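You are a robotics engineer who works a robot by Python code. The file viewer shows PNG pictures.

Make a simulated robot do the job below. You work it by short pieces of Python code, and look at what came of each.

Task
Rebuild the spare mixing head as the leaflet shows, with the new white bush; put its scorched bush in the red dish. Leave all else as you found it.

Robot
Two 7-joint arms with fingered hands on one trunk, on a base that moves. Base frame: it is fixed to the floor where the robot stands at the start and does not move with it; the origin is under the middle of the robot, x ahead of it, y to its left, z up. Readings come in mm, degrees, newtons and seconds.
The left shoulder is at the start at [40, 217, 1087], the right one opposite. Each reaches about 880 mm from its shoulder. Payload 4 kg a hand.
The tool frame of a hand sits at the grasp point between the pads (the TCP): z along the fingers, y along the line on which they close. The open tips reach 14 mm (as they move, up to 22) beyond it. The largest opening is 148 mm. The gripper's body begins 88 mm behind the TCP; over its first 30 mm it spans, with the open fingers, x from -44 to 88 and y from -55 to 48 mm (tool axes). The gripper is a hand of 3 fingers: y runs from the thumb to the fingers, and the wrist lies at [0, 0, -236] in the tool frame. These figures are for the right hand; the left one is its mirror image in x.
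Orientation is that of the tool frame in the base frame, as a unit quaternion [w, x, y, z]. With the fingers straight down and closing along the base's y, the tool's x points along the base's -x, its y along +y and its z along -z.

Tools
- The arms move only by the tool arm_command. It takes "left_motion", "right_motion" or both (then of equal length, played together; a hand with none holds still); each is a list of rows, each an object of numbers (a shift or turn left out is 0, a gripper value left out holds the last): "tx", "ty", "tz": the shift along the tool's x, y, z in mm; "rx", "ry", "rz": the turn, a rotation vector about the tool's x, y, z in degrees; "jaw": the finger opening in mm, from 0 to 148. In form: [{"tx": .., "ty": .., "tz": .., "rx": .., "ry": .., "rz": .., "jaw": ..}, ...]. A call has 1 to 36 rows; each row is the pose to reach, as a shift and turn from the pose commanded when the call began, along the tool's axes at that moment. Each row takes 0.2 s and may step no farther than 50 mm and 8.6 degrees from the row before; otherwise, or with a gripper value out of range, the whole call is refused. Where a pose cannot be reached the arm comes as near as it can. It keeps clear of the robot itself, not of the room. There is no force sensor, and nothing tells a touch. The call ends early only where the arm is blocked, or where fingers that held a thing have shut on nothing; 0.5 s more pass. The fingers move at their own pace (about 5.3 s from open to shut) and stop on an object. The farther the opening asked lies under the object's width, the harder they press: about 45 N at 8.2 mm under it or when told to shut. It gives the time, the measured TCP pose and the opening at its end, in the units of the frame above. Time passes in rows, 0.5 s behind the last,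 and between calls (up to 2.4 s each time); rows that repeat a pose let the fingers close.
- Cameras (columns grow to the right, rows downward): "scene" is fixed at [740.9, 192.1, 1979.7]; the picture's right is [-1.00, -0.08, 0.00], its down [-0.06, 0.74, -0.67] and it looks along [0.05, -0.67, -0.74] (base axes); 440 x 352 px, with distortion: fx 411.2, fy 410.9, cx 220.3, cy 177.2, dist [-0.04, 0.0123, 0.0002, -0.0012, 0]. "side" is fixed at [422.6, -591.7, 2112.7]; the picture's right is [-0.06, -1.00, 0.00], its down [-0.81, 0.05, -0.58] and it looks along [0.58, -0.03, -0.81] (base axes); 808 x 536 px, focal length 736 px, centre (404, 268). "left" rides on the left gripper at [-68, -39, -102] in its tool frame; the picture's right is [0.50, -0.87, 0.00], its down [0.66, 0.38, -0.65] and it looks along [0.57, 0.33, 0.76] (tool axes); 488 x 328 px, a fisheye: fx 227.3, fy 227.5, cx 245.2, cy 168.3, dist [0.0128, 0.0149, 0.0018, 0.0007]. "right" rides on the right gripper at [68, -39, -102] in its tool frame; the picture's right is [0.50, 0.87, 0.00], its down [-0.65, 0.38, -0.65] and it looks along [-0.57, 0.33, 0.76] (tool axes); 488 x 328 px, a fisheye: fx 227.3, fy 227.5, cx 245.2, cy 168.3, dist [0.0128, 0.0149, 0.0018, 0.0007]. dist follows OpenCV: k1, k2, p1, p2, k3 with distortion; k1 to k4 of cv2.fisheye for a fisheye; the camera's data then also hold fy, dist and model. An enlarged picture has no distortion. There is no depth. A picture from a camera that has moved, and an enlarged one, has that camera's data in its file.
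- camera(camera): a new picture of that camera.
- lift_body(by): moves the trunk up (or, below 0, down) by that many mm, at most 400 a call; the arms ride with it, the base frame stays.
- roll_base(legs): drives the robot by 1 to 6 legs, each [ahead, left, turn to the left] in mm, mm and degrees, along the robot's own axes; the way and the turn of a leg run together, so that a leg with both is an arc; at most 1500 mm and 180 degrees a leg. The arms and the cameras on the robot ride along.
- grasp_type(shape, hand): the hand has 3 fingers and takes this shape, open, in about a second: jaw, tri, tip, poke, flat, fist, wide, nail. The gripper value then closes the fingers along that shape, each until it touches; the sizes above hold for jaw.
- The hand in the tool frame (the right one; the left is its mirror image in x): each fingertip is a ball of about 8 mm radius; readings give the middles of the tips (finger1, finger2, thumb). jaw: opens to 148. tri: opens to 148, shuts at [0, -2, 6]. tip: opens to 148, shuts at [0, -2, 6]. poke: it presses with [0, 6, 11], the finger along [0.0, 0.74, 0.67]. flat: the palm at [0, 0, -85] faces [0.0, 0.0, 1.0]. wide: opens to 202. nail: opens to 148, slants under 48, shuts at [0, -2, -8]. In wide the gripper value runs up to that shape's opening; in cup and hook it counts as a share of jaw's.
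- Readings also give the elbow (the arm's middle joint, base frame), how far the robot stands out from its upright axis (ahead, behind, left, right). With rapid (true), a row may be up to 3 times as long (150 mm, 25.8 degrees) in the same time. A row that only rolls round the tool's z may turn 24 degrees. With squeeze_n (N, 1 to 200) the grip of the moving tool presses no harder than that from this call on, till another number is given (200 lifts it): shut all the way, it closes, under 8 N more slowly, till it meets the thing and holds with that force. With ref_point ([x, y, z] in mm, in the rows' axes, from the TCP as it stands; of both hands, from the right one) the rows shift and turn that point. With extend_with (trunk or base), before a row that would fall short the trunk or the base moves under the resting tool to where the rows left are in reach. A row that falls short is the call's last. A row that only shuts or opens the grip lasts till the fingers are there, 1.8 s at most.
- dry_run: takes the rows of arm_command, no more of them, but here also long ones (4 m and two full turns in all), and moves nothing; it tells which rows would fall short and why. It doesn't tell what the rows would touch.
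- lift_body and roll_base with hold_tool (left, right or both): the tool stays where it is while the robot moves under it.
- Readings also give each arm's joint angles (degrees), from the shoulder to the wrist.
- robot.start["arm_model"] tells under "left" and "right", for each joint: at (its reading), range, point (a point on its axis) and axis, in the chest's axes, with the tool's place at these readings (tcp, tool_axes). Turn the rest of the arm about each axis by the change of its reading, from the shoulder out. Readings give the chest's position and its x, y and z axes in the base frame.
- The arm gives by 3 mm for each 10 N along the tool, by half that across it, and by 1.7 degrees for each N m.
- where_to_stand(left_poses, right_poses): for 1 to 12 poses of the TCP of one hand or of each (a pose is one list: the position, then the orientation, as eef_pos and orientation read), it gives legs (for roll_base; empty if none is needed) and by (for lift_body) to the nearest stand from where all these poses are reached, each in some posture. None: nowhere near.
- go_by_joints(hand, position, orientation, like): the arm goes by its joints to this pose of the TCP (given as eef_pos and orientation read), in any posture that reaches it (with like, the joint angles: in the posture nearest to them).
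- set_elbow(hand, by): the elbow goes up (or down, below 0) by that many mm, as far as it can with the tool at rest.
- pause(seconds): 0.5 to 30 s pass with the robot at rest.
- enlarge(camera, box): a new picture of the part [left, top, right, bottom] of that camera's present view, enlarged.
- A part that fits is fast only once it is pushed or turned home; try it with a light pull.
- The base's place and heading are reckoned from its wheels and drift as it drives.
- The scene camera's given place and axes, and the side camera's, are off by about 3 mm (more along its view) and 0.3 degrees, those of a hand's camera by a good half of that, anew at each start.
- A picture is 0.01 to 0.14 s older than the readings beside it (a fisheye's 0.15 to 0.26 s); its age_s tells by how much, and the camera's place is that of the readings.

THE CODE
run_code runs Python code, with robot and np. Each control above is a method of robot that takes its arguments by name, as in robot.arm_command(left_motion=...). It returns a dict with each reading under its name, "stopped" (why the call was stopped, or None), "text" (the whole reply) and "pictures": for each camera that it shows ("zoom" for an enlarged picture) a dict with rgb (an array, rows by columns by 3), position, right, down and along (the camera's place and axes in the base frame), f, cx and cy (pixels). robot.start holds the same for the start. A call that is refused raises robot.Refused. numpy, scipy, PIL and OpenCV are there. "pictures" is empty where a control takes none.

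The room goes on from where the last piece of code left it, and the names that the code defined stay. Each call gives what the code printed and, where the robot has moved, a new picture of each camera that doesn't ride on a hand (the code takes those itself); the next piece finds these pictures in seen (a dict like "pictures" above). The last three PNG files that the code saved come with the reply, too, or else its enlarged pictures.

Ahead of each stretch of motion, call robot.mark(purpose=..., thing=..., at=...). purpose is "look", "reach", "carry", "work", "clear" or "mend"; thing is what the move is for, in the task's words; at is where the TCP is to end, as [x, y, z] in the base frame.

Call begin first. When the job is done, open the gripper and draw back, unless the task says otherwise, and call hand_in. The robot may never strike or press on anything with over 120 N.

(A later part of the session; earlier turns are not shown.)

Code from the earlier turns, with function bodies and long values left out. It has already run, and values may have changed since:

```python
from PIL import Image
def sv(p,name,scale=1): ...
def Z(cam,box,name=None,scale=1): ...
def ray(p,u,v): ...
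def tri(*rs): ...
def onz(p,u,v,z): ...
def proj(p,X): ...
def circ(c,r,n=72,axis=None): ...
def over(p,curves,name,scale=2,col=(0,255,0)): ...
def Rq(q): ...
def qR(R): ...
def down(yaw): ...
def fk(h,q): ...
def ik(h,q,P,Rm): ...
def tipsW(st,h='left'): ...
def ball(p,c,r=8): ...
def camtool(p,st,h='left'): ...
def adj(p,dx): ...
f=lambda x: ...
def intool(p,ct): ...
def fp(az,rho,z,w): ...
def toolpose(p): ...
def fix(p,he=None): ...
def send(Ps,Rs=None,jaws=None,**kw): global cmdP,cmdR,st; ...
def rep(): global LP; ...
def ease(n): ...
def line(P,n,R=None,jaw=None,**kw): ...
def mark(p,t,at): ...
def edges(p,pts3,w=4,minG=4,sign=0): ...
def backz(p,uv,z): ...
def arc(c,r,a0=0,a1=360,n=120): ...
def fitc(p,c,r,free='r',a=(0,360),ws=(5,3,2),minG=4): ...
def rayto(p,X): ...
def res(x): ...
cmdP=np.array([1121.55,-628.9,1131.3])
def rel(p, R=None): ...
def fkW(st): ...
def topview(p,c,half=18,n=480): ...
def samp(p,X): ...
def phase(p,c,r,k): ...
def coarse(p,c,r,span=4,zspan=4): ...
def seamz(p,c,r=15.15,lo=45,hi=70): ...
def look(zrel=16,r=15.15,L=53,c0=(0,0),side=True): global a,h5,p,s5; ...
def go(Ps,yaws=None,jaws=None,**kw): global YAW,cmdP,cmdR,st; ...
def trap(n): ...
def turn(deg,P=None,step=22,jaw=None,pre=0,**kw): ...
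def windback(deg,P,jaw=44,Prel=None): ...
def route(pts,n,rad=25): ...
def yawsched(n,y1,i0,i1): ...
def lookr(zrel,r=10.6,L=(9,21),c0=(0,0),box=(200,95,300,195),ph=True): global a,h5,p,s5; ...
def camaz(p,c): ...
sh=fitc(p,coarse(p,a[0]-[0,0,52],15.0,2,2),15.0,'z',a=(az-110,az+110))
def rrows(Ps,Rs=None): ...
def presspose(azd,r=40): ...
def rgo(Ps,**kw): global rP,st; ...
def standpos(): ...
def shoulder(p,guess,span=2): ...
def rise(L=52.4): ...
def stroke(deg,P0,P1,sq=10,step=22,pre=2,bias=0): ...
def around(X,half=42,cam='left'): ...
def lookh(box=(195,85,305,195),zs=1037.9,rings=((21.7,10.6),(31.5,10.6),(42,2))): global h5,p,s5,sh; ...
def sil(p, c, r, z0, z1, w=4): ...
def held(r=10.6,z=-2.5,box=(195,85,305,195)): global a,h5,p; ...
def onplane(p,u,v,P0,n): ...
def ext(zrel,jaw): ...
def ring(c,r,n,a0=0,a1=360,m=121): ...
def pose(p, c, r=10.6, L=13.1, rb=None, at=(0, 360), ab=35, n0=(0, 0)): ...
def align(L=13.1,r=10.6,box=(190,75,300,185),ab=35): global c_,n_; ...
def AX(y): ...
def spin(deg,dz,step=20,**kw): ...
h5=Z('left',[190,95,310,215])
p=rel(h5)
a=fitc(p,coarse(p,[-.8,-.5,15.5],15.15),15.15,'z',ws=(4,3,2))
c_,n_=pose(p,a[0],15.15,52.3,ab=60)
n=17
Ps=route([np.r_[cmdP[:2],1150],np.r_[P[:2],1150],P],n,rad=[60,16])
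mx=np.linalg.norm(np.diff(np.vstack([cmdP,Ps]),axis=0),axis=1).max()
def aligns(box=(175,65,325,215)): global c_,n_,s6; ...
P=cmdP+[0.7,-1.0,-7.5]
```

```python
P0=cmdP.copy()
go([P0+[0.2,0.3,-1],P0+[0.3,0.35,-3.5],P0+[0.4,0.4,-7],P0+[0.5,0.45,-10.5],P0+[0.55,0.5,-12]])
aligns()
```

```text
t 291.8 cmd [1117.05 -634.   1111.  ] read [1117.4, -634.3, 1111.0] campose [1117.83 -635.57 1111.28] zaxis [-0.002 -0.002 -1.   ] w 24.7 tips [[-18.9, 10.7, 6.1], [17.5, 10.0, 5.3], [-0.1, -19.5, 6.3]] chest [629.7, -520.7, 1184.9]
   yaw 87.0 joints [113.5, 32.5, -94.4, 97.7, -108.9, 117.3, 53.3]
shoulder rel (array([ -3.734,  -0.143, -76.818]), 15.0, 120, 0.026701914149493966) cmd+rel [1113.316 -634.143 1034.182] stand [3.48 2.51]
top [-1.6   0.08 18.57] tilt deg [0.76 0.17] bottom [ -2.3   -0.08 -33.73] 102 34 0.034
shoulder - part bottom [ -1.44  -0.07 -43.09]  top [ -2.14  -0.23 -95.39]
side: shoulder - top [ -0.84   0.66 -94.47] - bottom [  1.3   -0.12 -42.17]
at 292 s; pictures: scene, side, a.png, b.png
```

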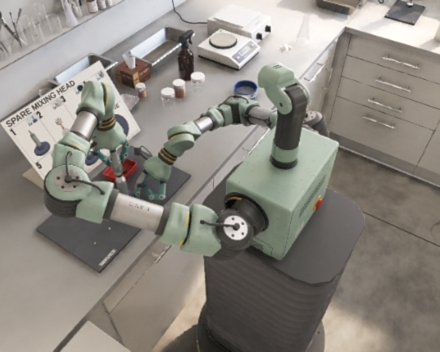

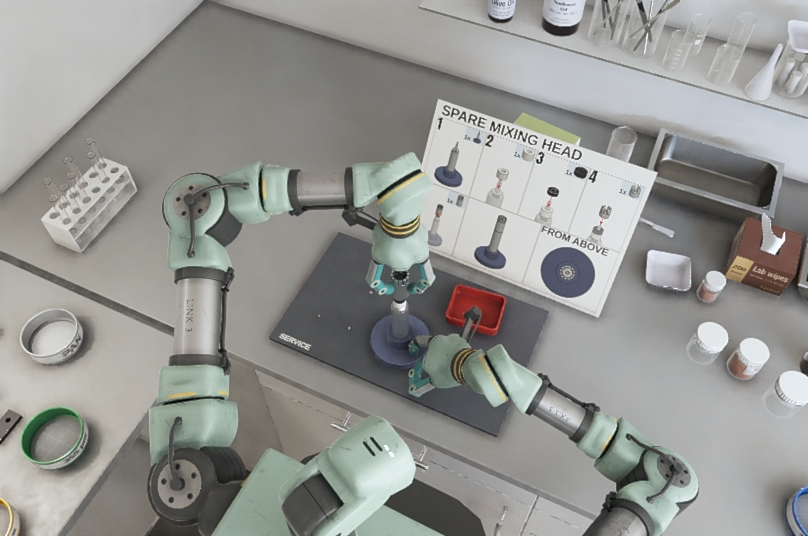

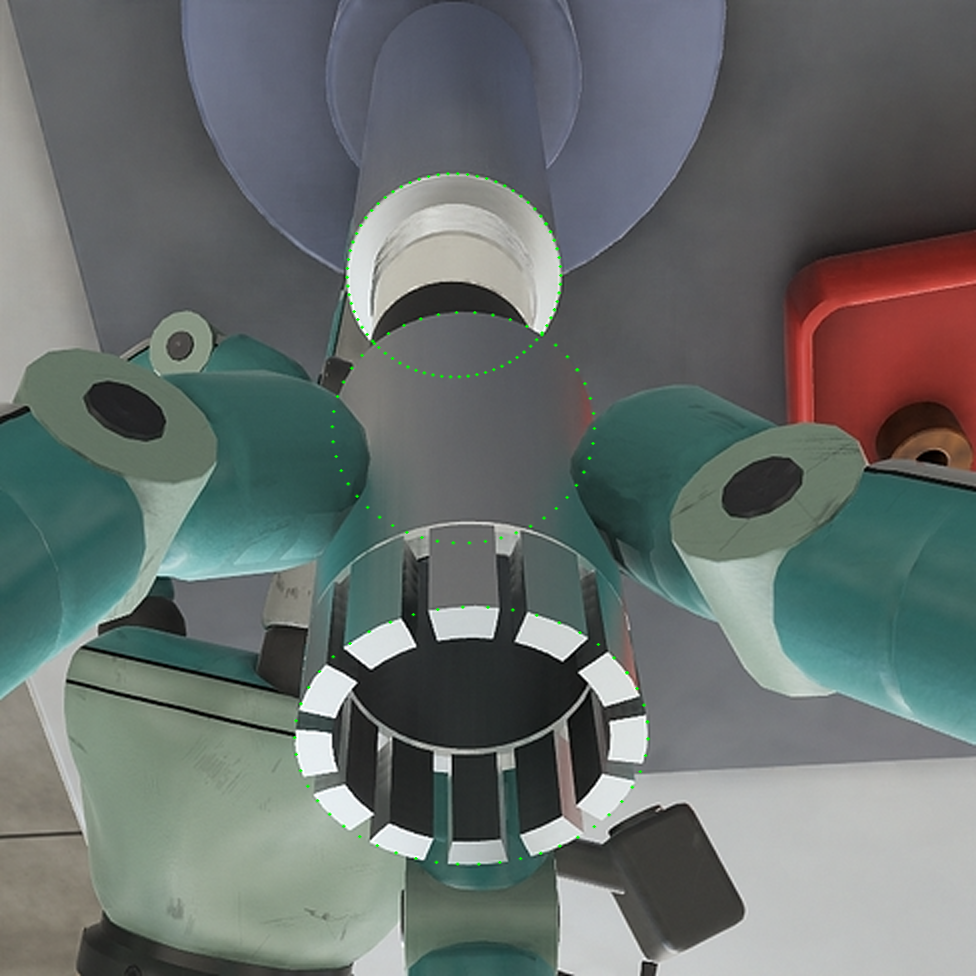

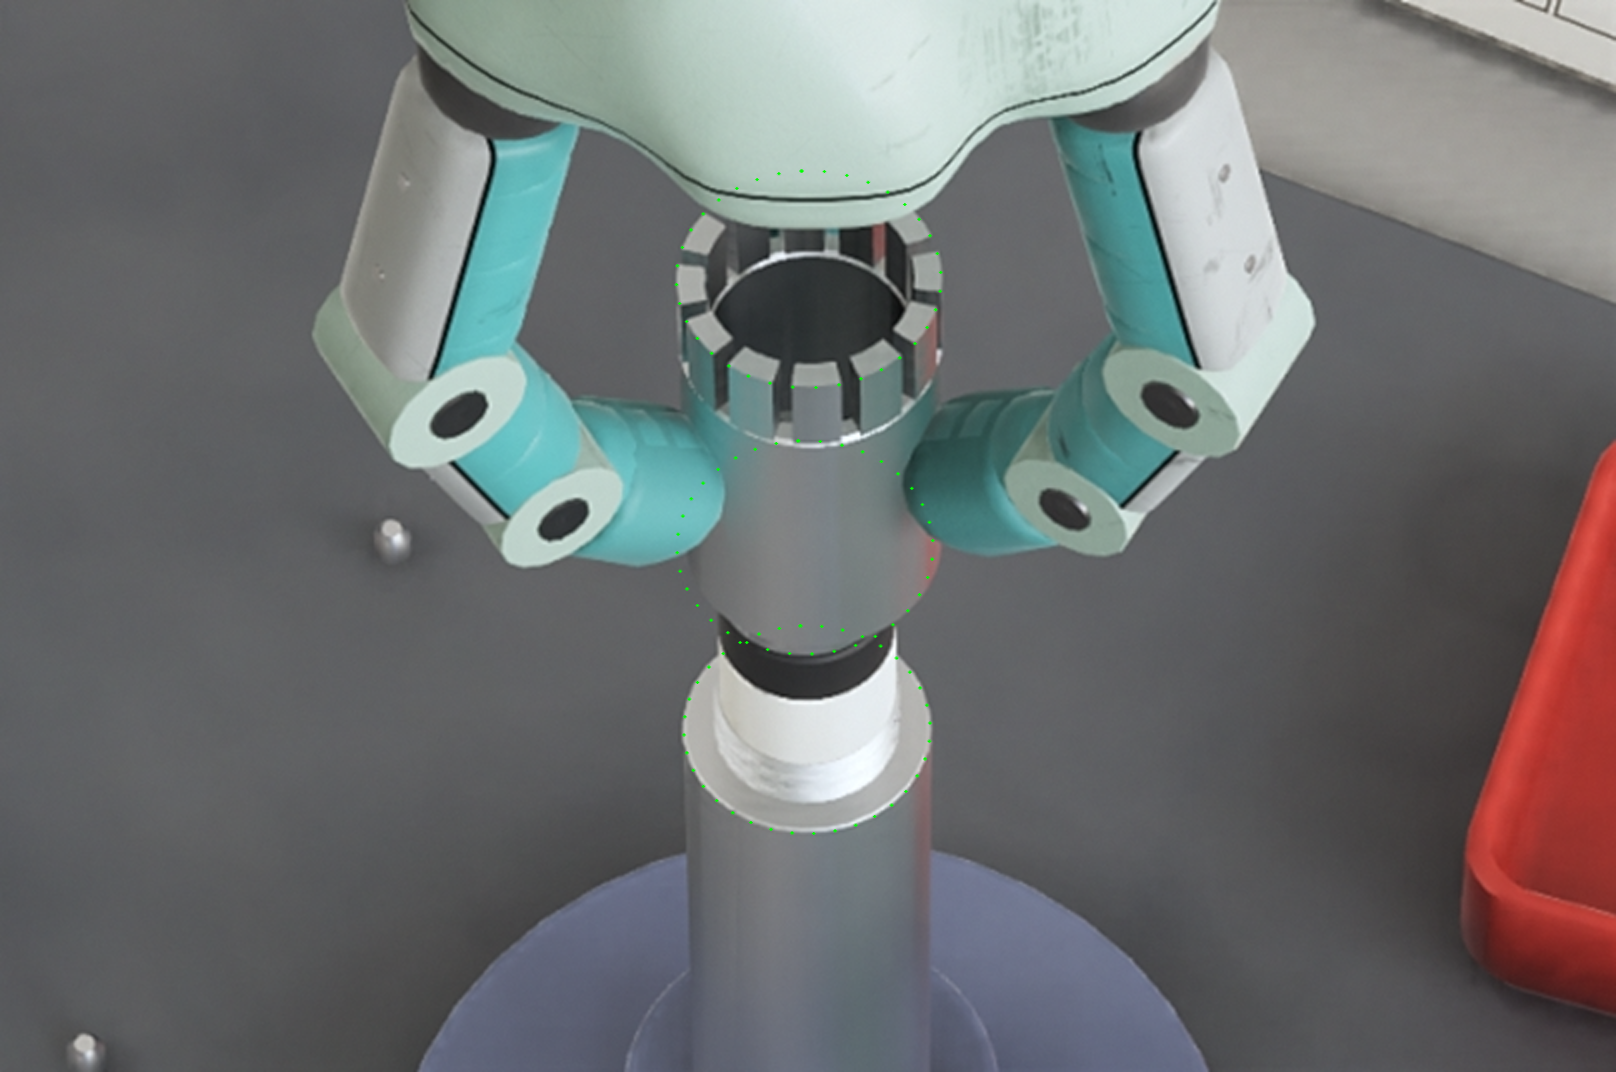

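```python
P=cmdP+[-0.3,0.4,-30]
go([cmdP+(P-cmdP)*np.array([1,k,k]) for k in ease(8)])
aligns(box=(180,75,320,215))
Z('right',[0,65,80,165],'c.png',2)
```

```text
t 293.8 cmd [1116.75 -633.6  1081.  ] read [1117.7, -633.9, 1080.4] campose [1117.48 -635.45 1081.34] zaxis [-0.001 -0.003 -1.   ] w 24.7 tips [[-18.9, 10.7, 6.1], [17.5, 10.0, 5.3], [-0.1, -19.5, 6.3]] chest [629.6, -520.7, 1184.9]
   yaw 87.0 joints [110.0, 33.3, -94.5, 100.3, -110.4, 114.4, 56.4]
shoulder rel (array([ -2.427,  -0.308, -45.25 ]), 15.0, 120, 0.024221295978342994) cmd+rel [1114.323 -633.908 1035.75 ] stand [3.47 2.51]
top [-1.63  0.1  18.58] tilt deg [0.72 0.27] bottom [ -2.29  -0.15 -33.72] 103 41 0.034
shoulder - part bottom [ -0.14  -0.15 -11.54]  top [ -0.8   -0.4  -63.83]
side: shoulder - top [ -0.1    0.43 -63.38] - bottom [  1.01   0.59 -11.09]
at 294 s; pictures: scene, side, a.png, b.png, c.png
```

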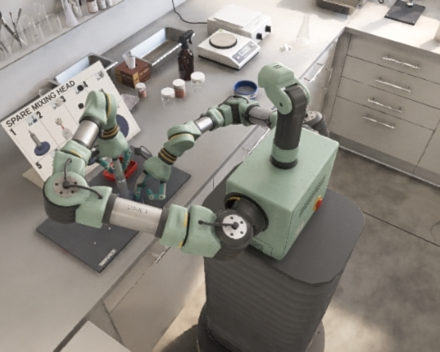

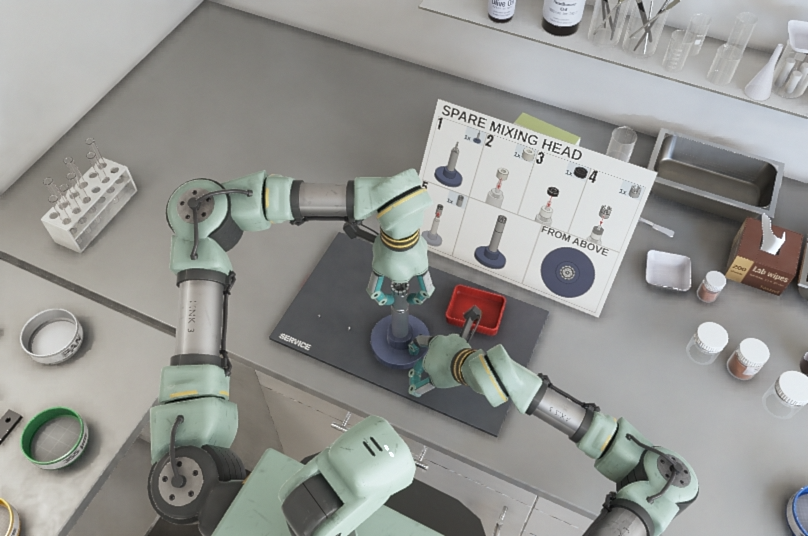

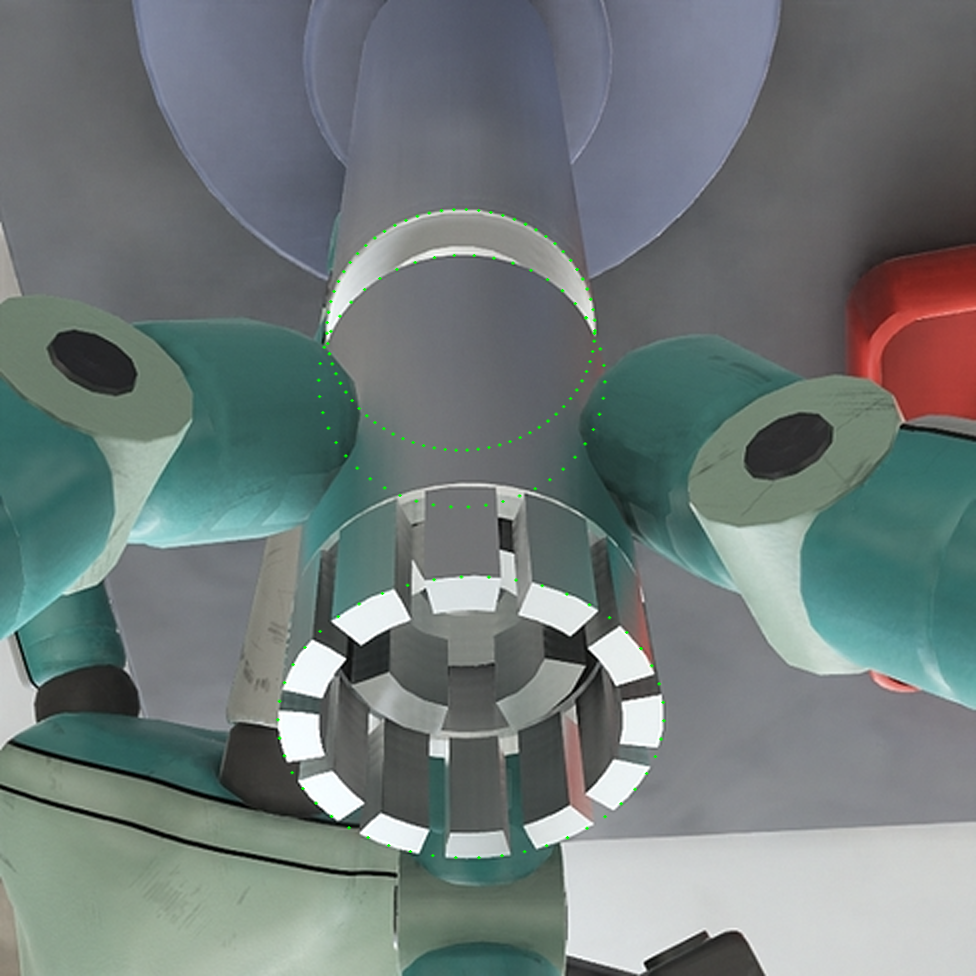

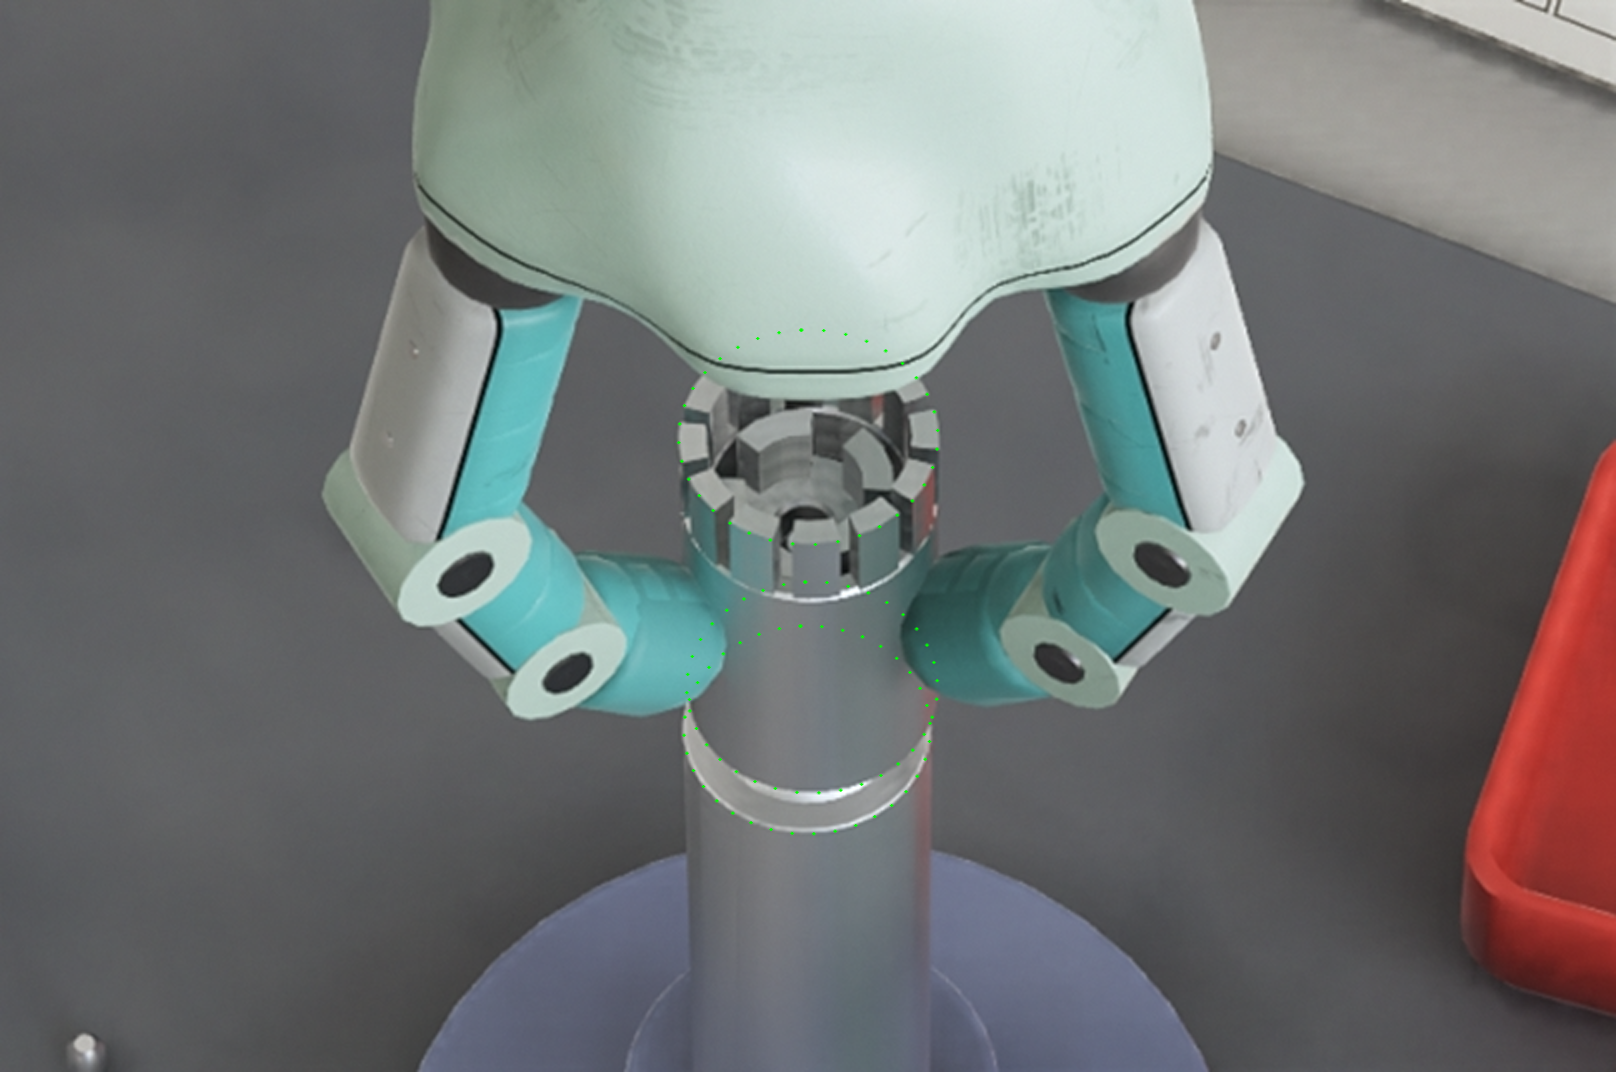

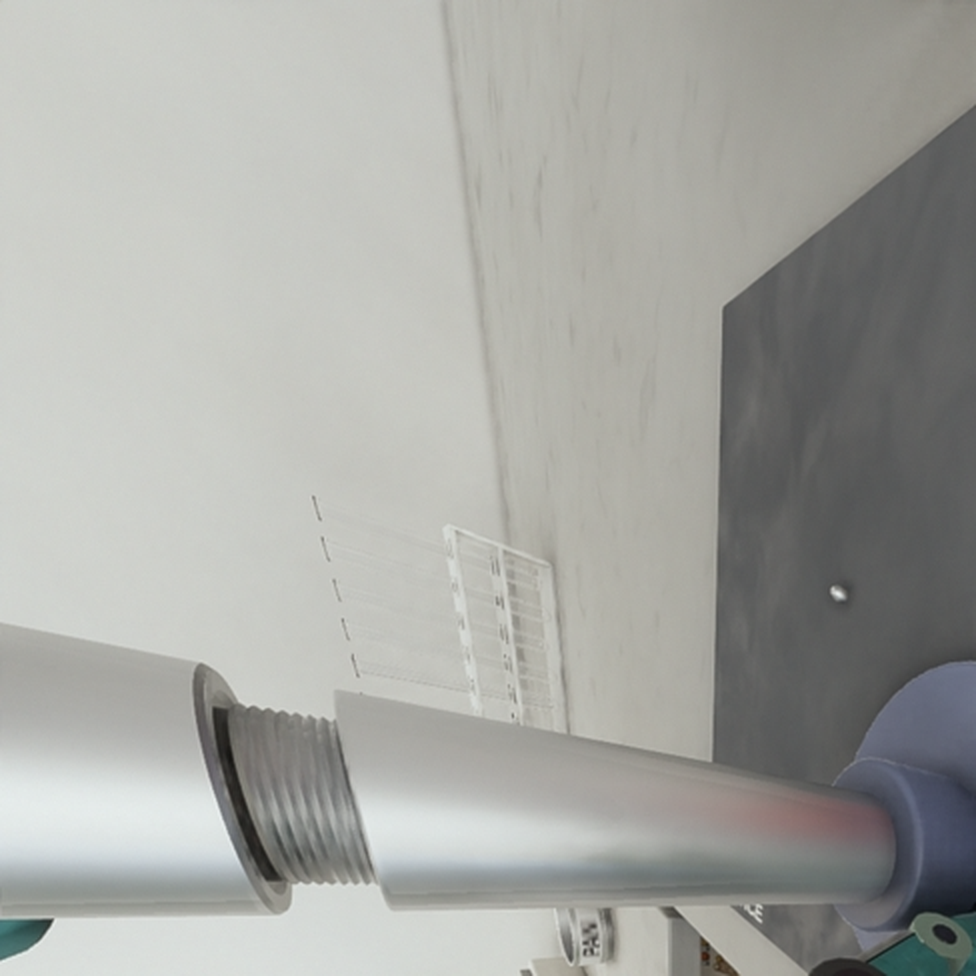

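```python
P=cmdP+[0.5,0.4,-7.3]
go([cmdP+(P-cmdP)*np.array([1,1,k]) for k in ease(4)])
aligns(box=(180,75,320,215)); print('phase',phase(p,c_,13.7,12))
GB=[0,65,84,150]
Z('right',GB,'c.png',2)
```

```text
t 294.9 cmd [1117.25 -633.2  1073.7 ] read [1117.9, -633.0, 1076.1] campose [1117.61 -633.31 1076.97] zaxis [-0.001 -0.002 -1.   ] w 24.1 tips [[-17.9, 11.4, 6.7], [17.5, 10.0, 5.3], [0.1, -17.7, 6.1]] chest [628.2, -519.8, 1183.6]
   yaw 87.0 joints [109.4, 33.5, -94.5, 100.7, -110.7, 113.8, 56.8]
shoulder rel (array([ -2.617,  -0.581, -39.66 ]), 15.0, 120, 0.022673016140478452) cmd+rel [1114.633 -633.781 1034.04 ] stand [3.48 2.43]
top [-1.22  1.49 21.17] tilt deg [-0.72 -1.37] bottom [ -0.56   2.74 -31.11] 99 41 0.123
shoulder - part bottom [-2.06 -3.32 -8.55]  top [ -1.4   -2.07 -60.83]
side: shoulder - top [  0.62  -0.16 -59.71] - bottom [ 1.22 -0.12 -7.43]
phase 0.7781006924867416
at 295 s; pictures: scene, side, a.png, b.png, c.png
```

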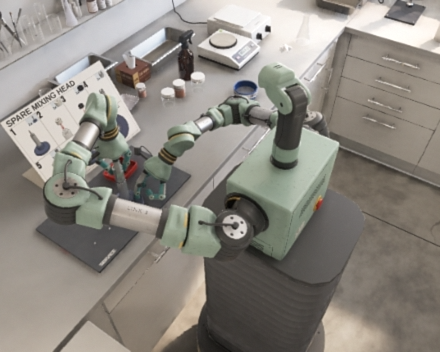

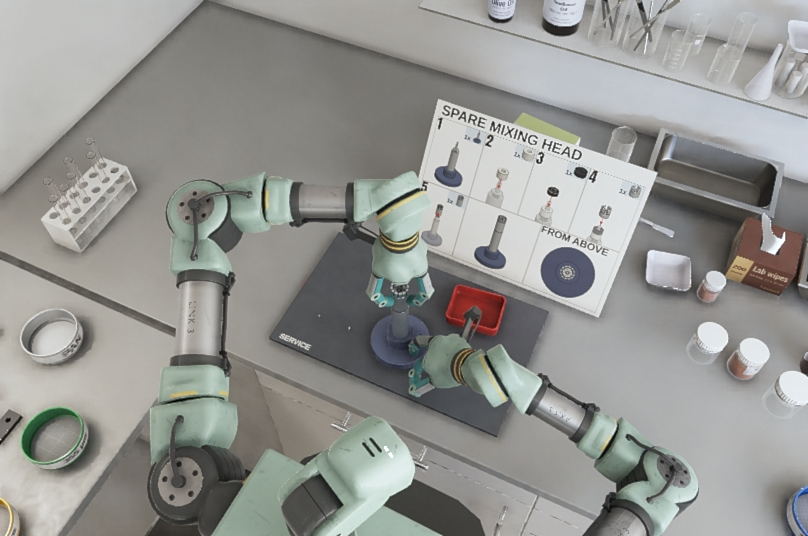

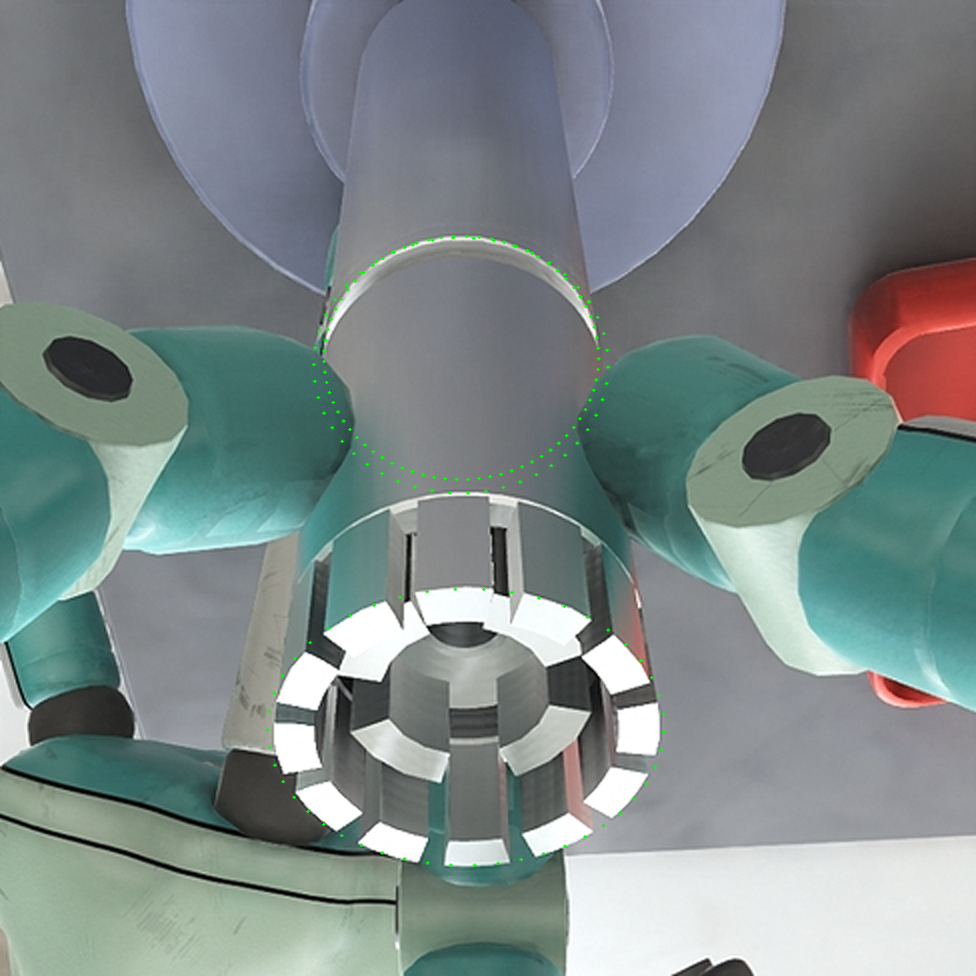

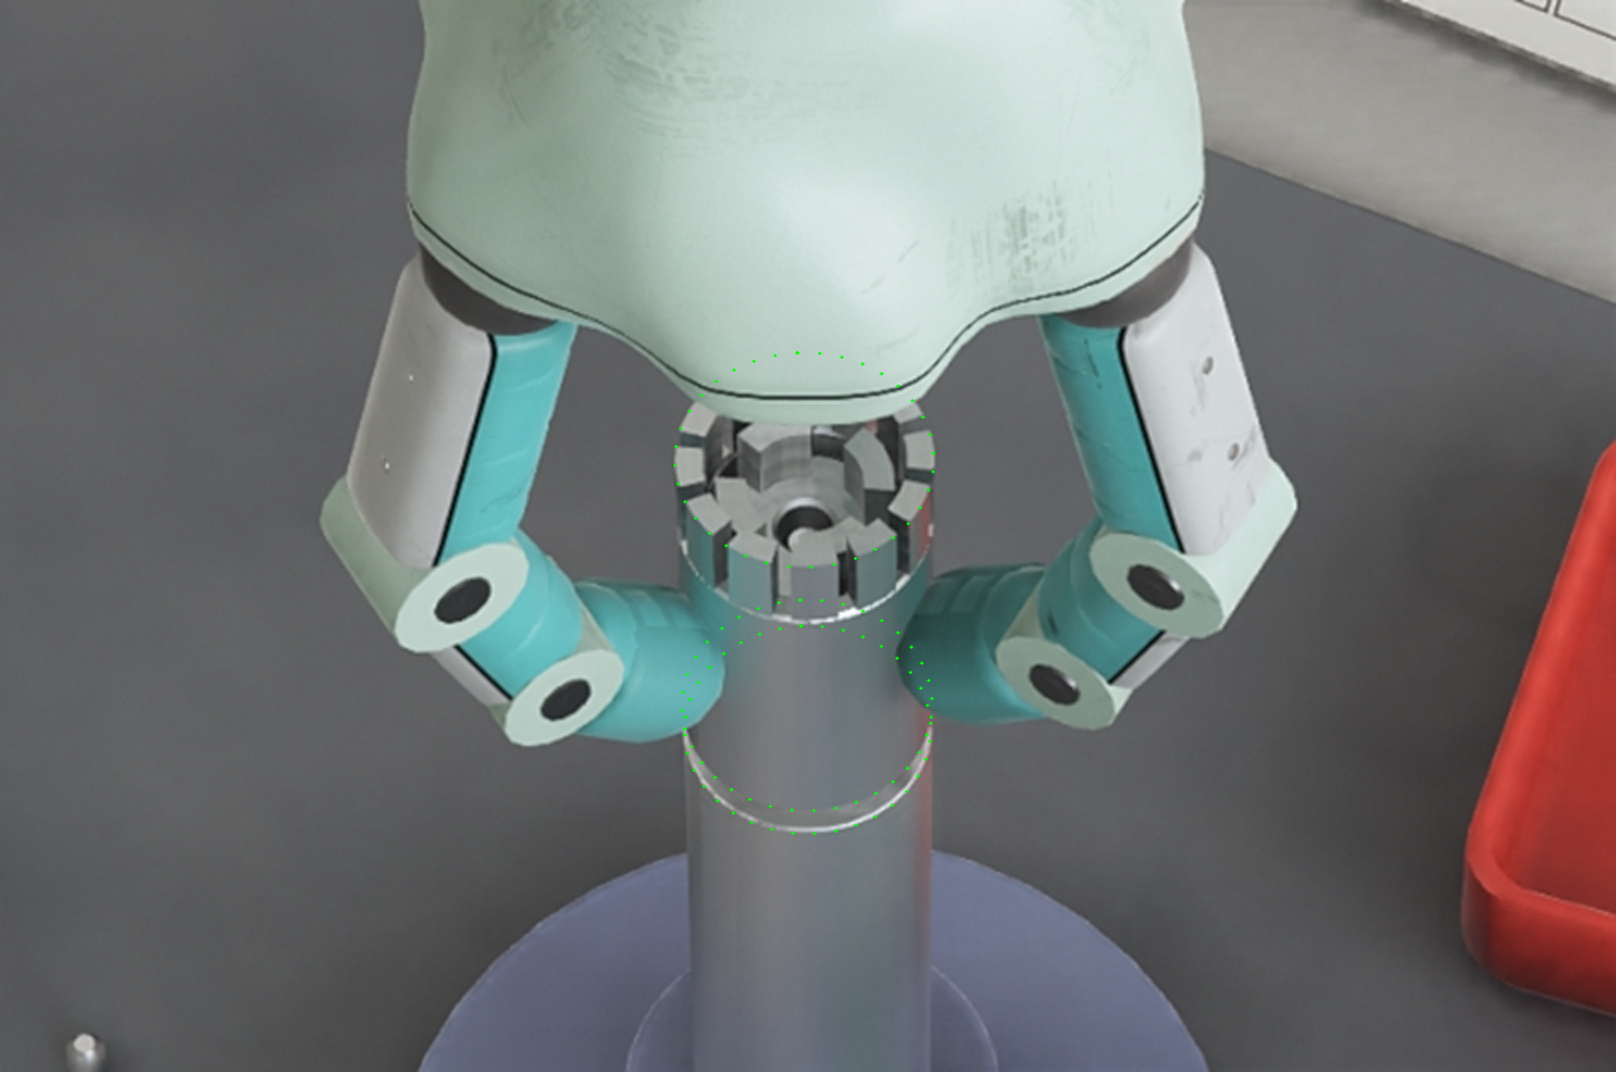

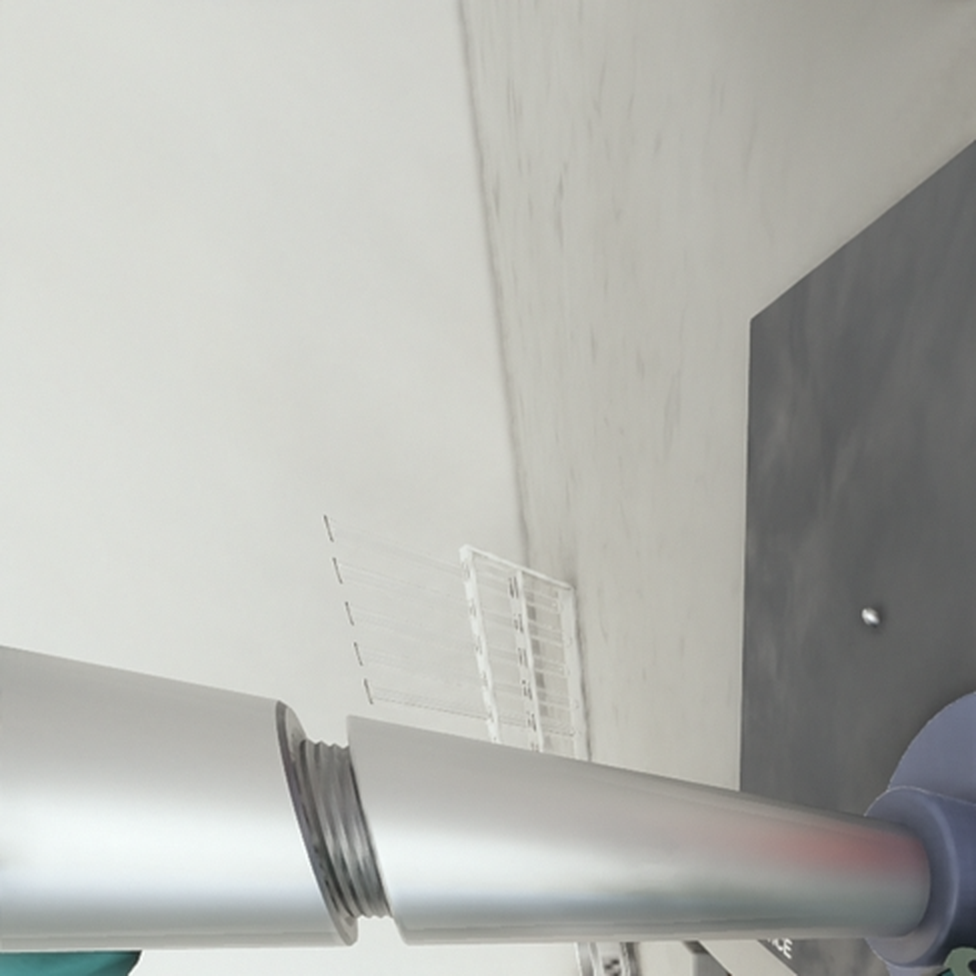

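```python
SP=standpos()
mark('work','outer sleeve',cmdP)
spin(-210,-0.5,step=18)
def gappic(name='c.png'):
    g=Z('right',GB); Image.fromarray(g['rgb'][320:488,80:280]).resize((1000,840),Image.LANCZOS).save(name); return g
look(zrel=19,L=52.3); print(standpos()); G1=gappic()
```

```text
[-1.157  1.051] [[1117.1, -633.3, 1073.7], [1116.8, -633.4, 1073.6], [1116.4, -633.4, 1073.6], [1116.0, -633.2, 1073.6], [1115.6, -632.9, 1073.5], [1115.3, -632.5, 1073.5], [1115.2, -632.0, 1073.4], [1115.1, -631.4, 1073.4], [1115.1, -630.8, 1073.3], [1115.3, -630.3, 1073.3], [1115.6, -629.9, 1073.3], [1116.0, -629.6, 1073.2], [1116.2, -629.5, 1073.2]]
t 298.1 cmd [1116.2  -629.48 1073.2 ] read [1115.0, -631.0, 1075.5] campose [1116.37 -630.59 1076.25] zaxis [-0.002 -0.003 -1.   ] w 25.2 tips [[-18.6, 9.9, 5.6], [17.5, 10.0, 5.3], [-0.5, -18.7, 6.2]] chest [628.2, -520.2, 1183.6]
   yaw -123.0 joints [118.4, 32.5, -107.8, 101.4, -98.2, 100.8, -150.1]
rel (array([ 1.236, -1.123, 19.653]), 15.15, 97, 0.04473462975567877) world [1117.605 -631.713 1095.904] phase stator 29.6 rotor 77.4 seam 55.9
[3.73 2.46]
at 298 s; pictures: scene, side, a.png, b.png, c.png
```

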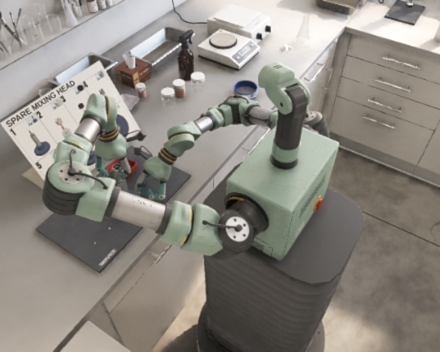

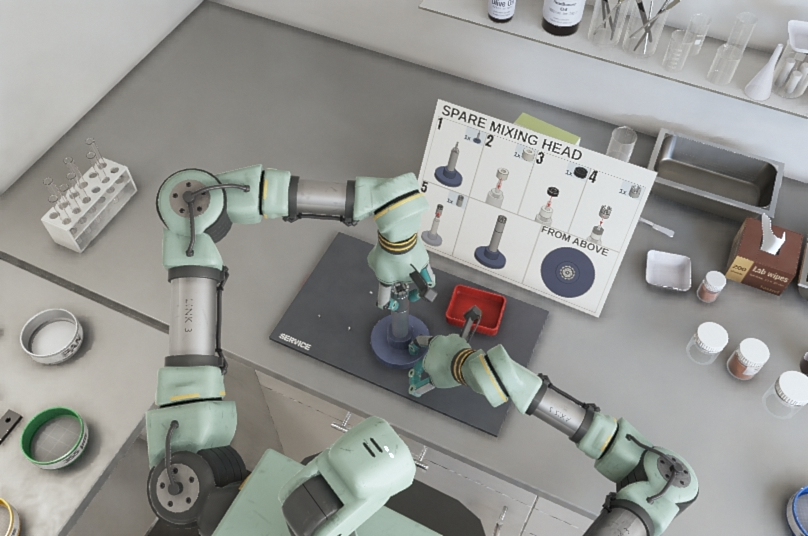

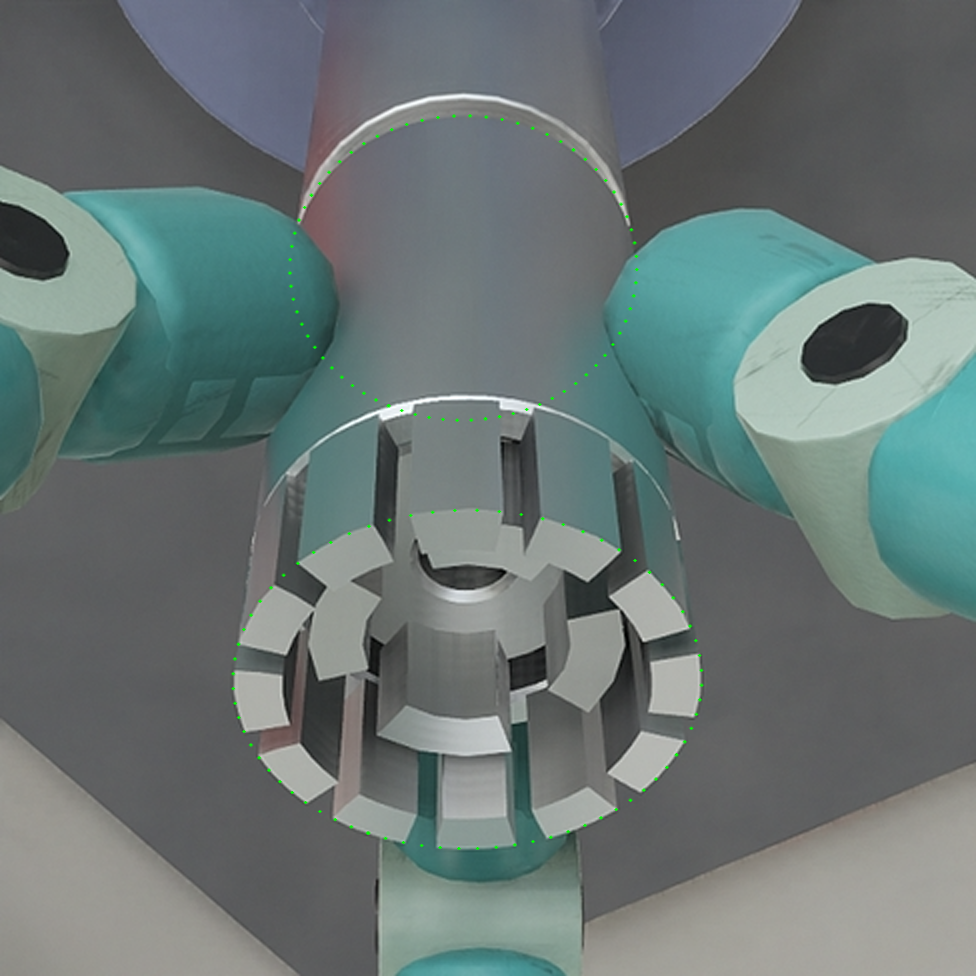

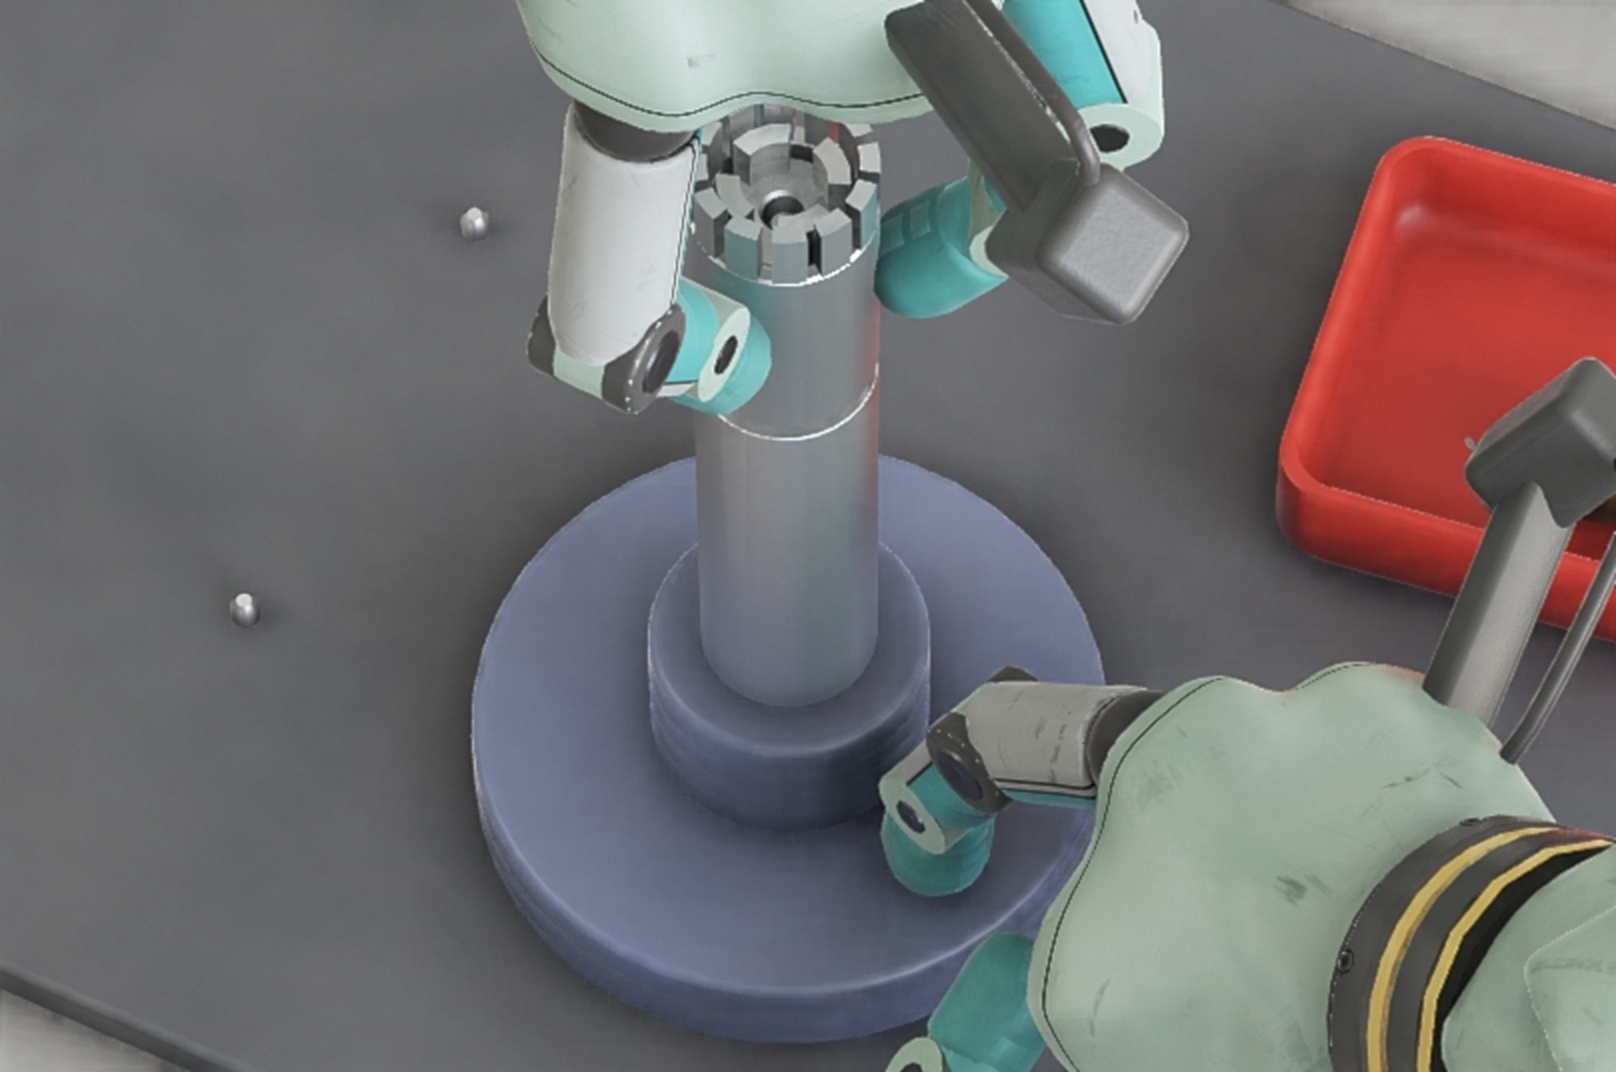

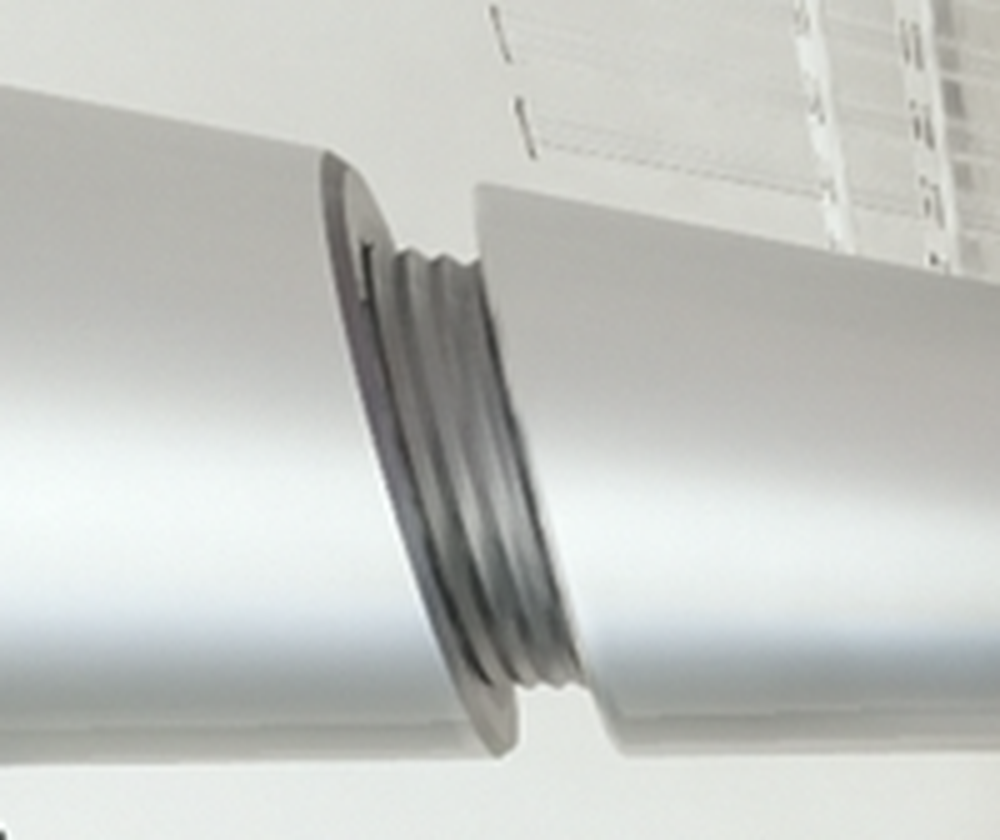

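```python
SP=standpos(); z=1077.5
mark('work','outer sleeve',np.r_[AX(207),z])
windback(330,np.r_[AX(207)+[0,-0.5],z],jaw=44,Prel=cmdP+[0,0,1.5])
look(zrel=17,L=52.3,c0=(1,-1)); 
assert np.linalg.norm(a[0][:2]-[1,-0.5])<2 and abs(seamz(p,a[0])-55.9)<.7
stroke(-330,cmdP,np.r_[AX(-123)+[0,-0.3],z-0.92])
look(zrel=17.5,L=52.3,c0=(1,0)); print(standpos()); G2=gappic()
```

```text
t 302.9 cmd [1115.73 -631.74 1077.5 ] read [1117.6, -633.1, 1076.9] campose [1117.47 -632.88 1077.45] zaxis [ 0.004 -0.    -1.   ] w 42.9 tips [[-25.2, 14.6, 6.4], [25.9, 15.2, 5.4], [-1.0, -30.3, 5.5]] chest [629.2, -522.3, 1184.2]
   yaw 207.0 joints [100.6, 33.2, -81.1, 100.9, -124.7, 128.6, 170.8]
rel (array([-0.015,  0.431, 18.256]), 15.15, 97, 0.03848739041536575) world [1117.453 -632.453 1095.703] phase stator 1.0 rotor 46.2 seam 55.8
t 308.1 cmd [1116.93 -631.24 1076.58] read [1117.3, -632.2, 1076.5] campose [1117.66 -631.79 1076.99] zaxis [ 0.002  0.002 -1.   ] w 25.2 tips [[-17.6, 9.9, 6.5], [17.4, 10.3, 4.8], [-0.4, -20.7, 5.4]] chest [629.4, -522.5, 1184.2]
   yaw -123.0 joints [118.7, 32.2, -108.1, 101.1, -98.2, 100.9, -150.3]
rel (array([-0.047,  0.17 , 18.361]), 15.15, 96, 0.04878013663526559) world [1117.616 -631.62  1095.356] phase stator 1.1 rotor 15.5 seam 54.8
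[3.91 2.4 ]
at 308 s; pictures: scene, side, a.png, b.png, c.png
```

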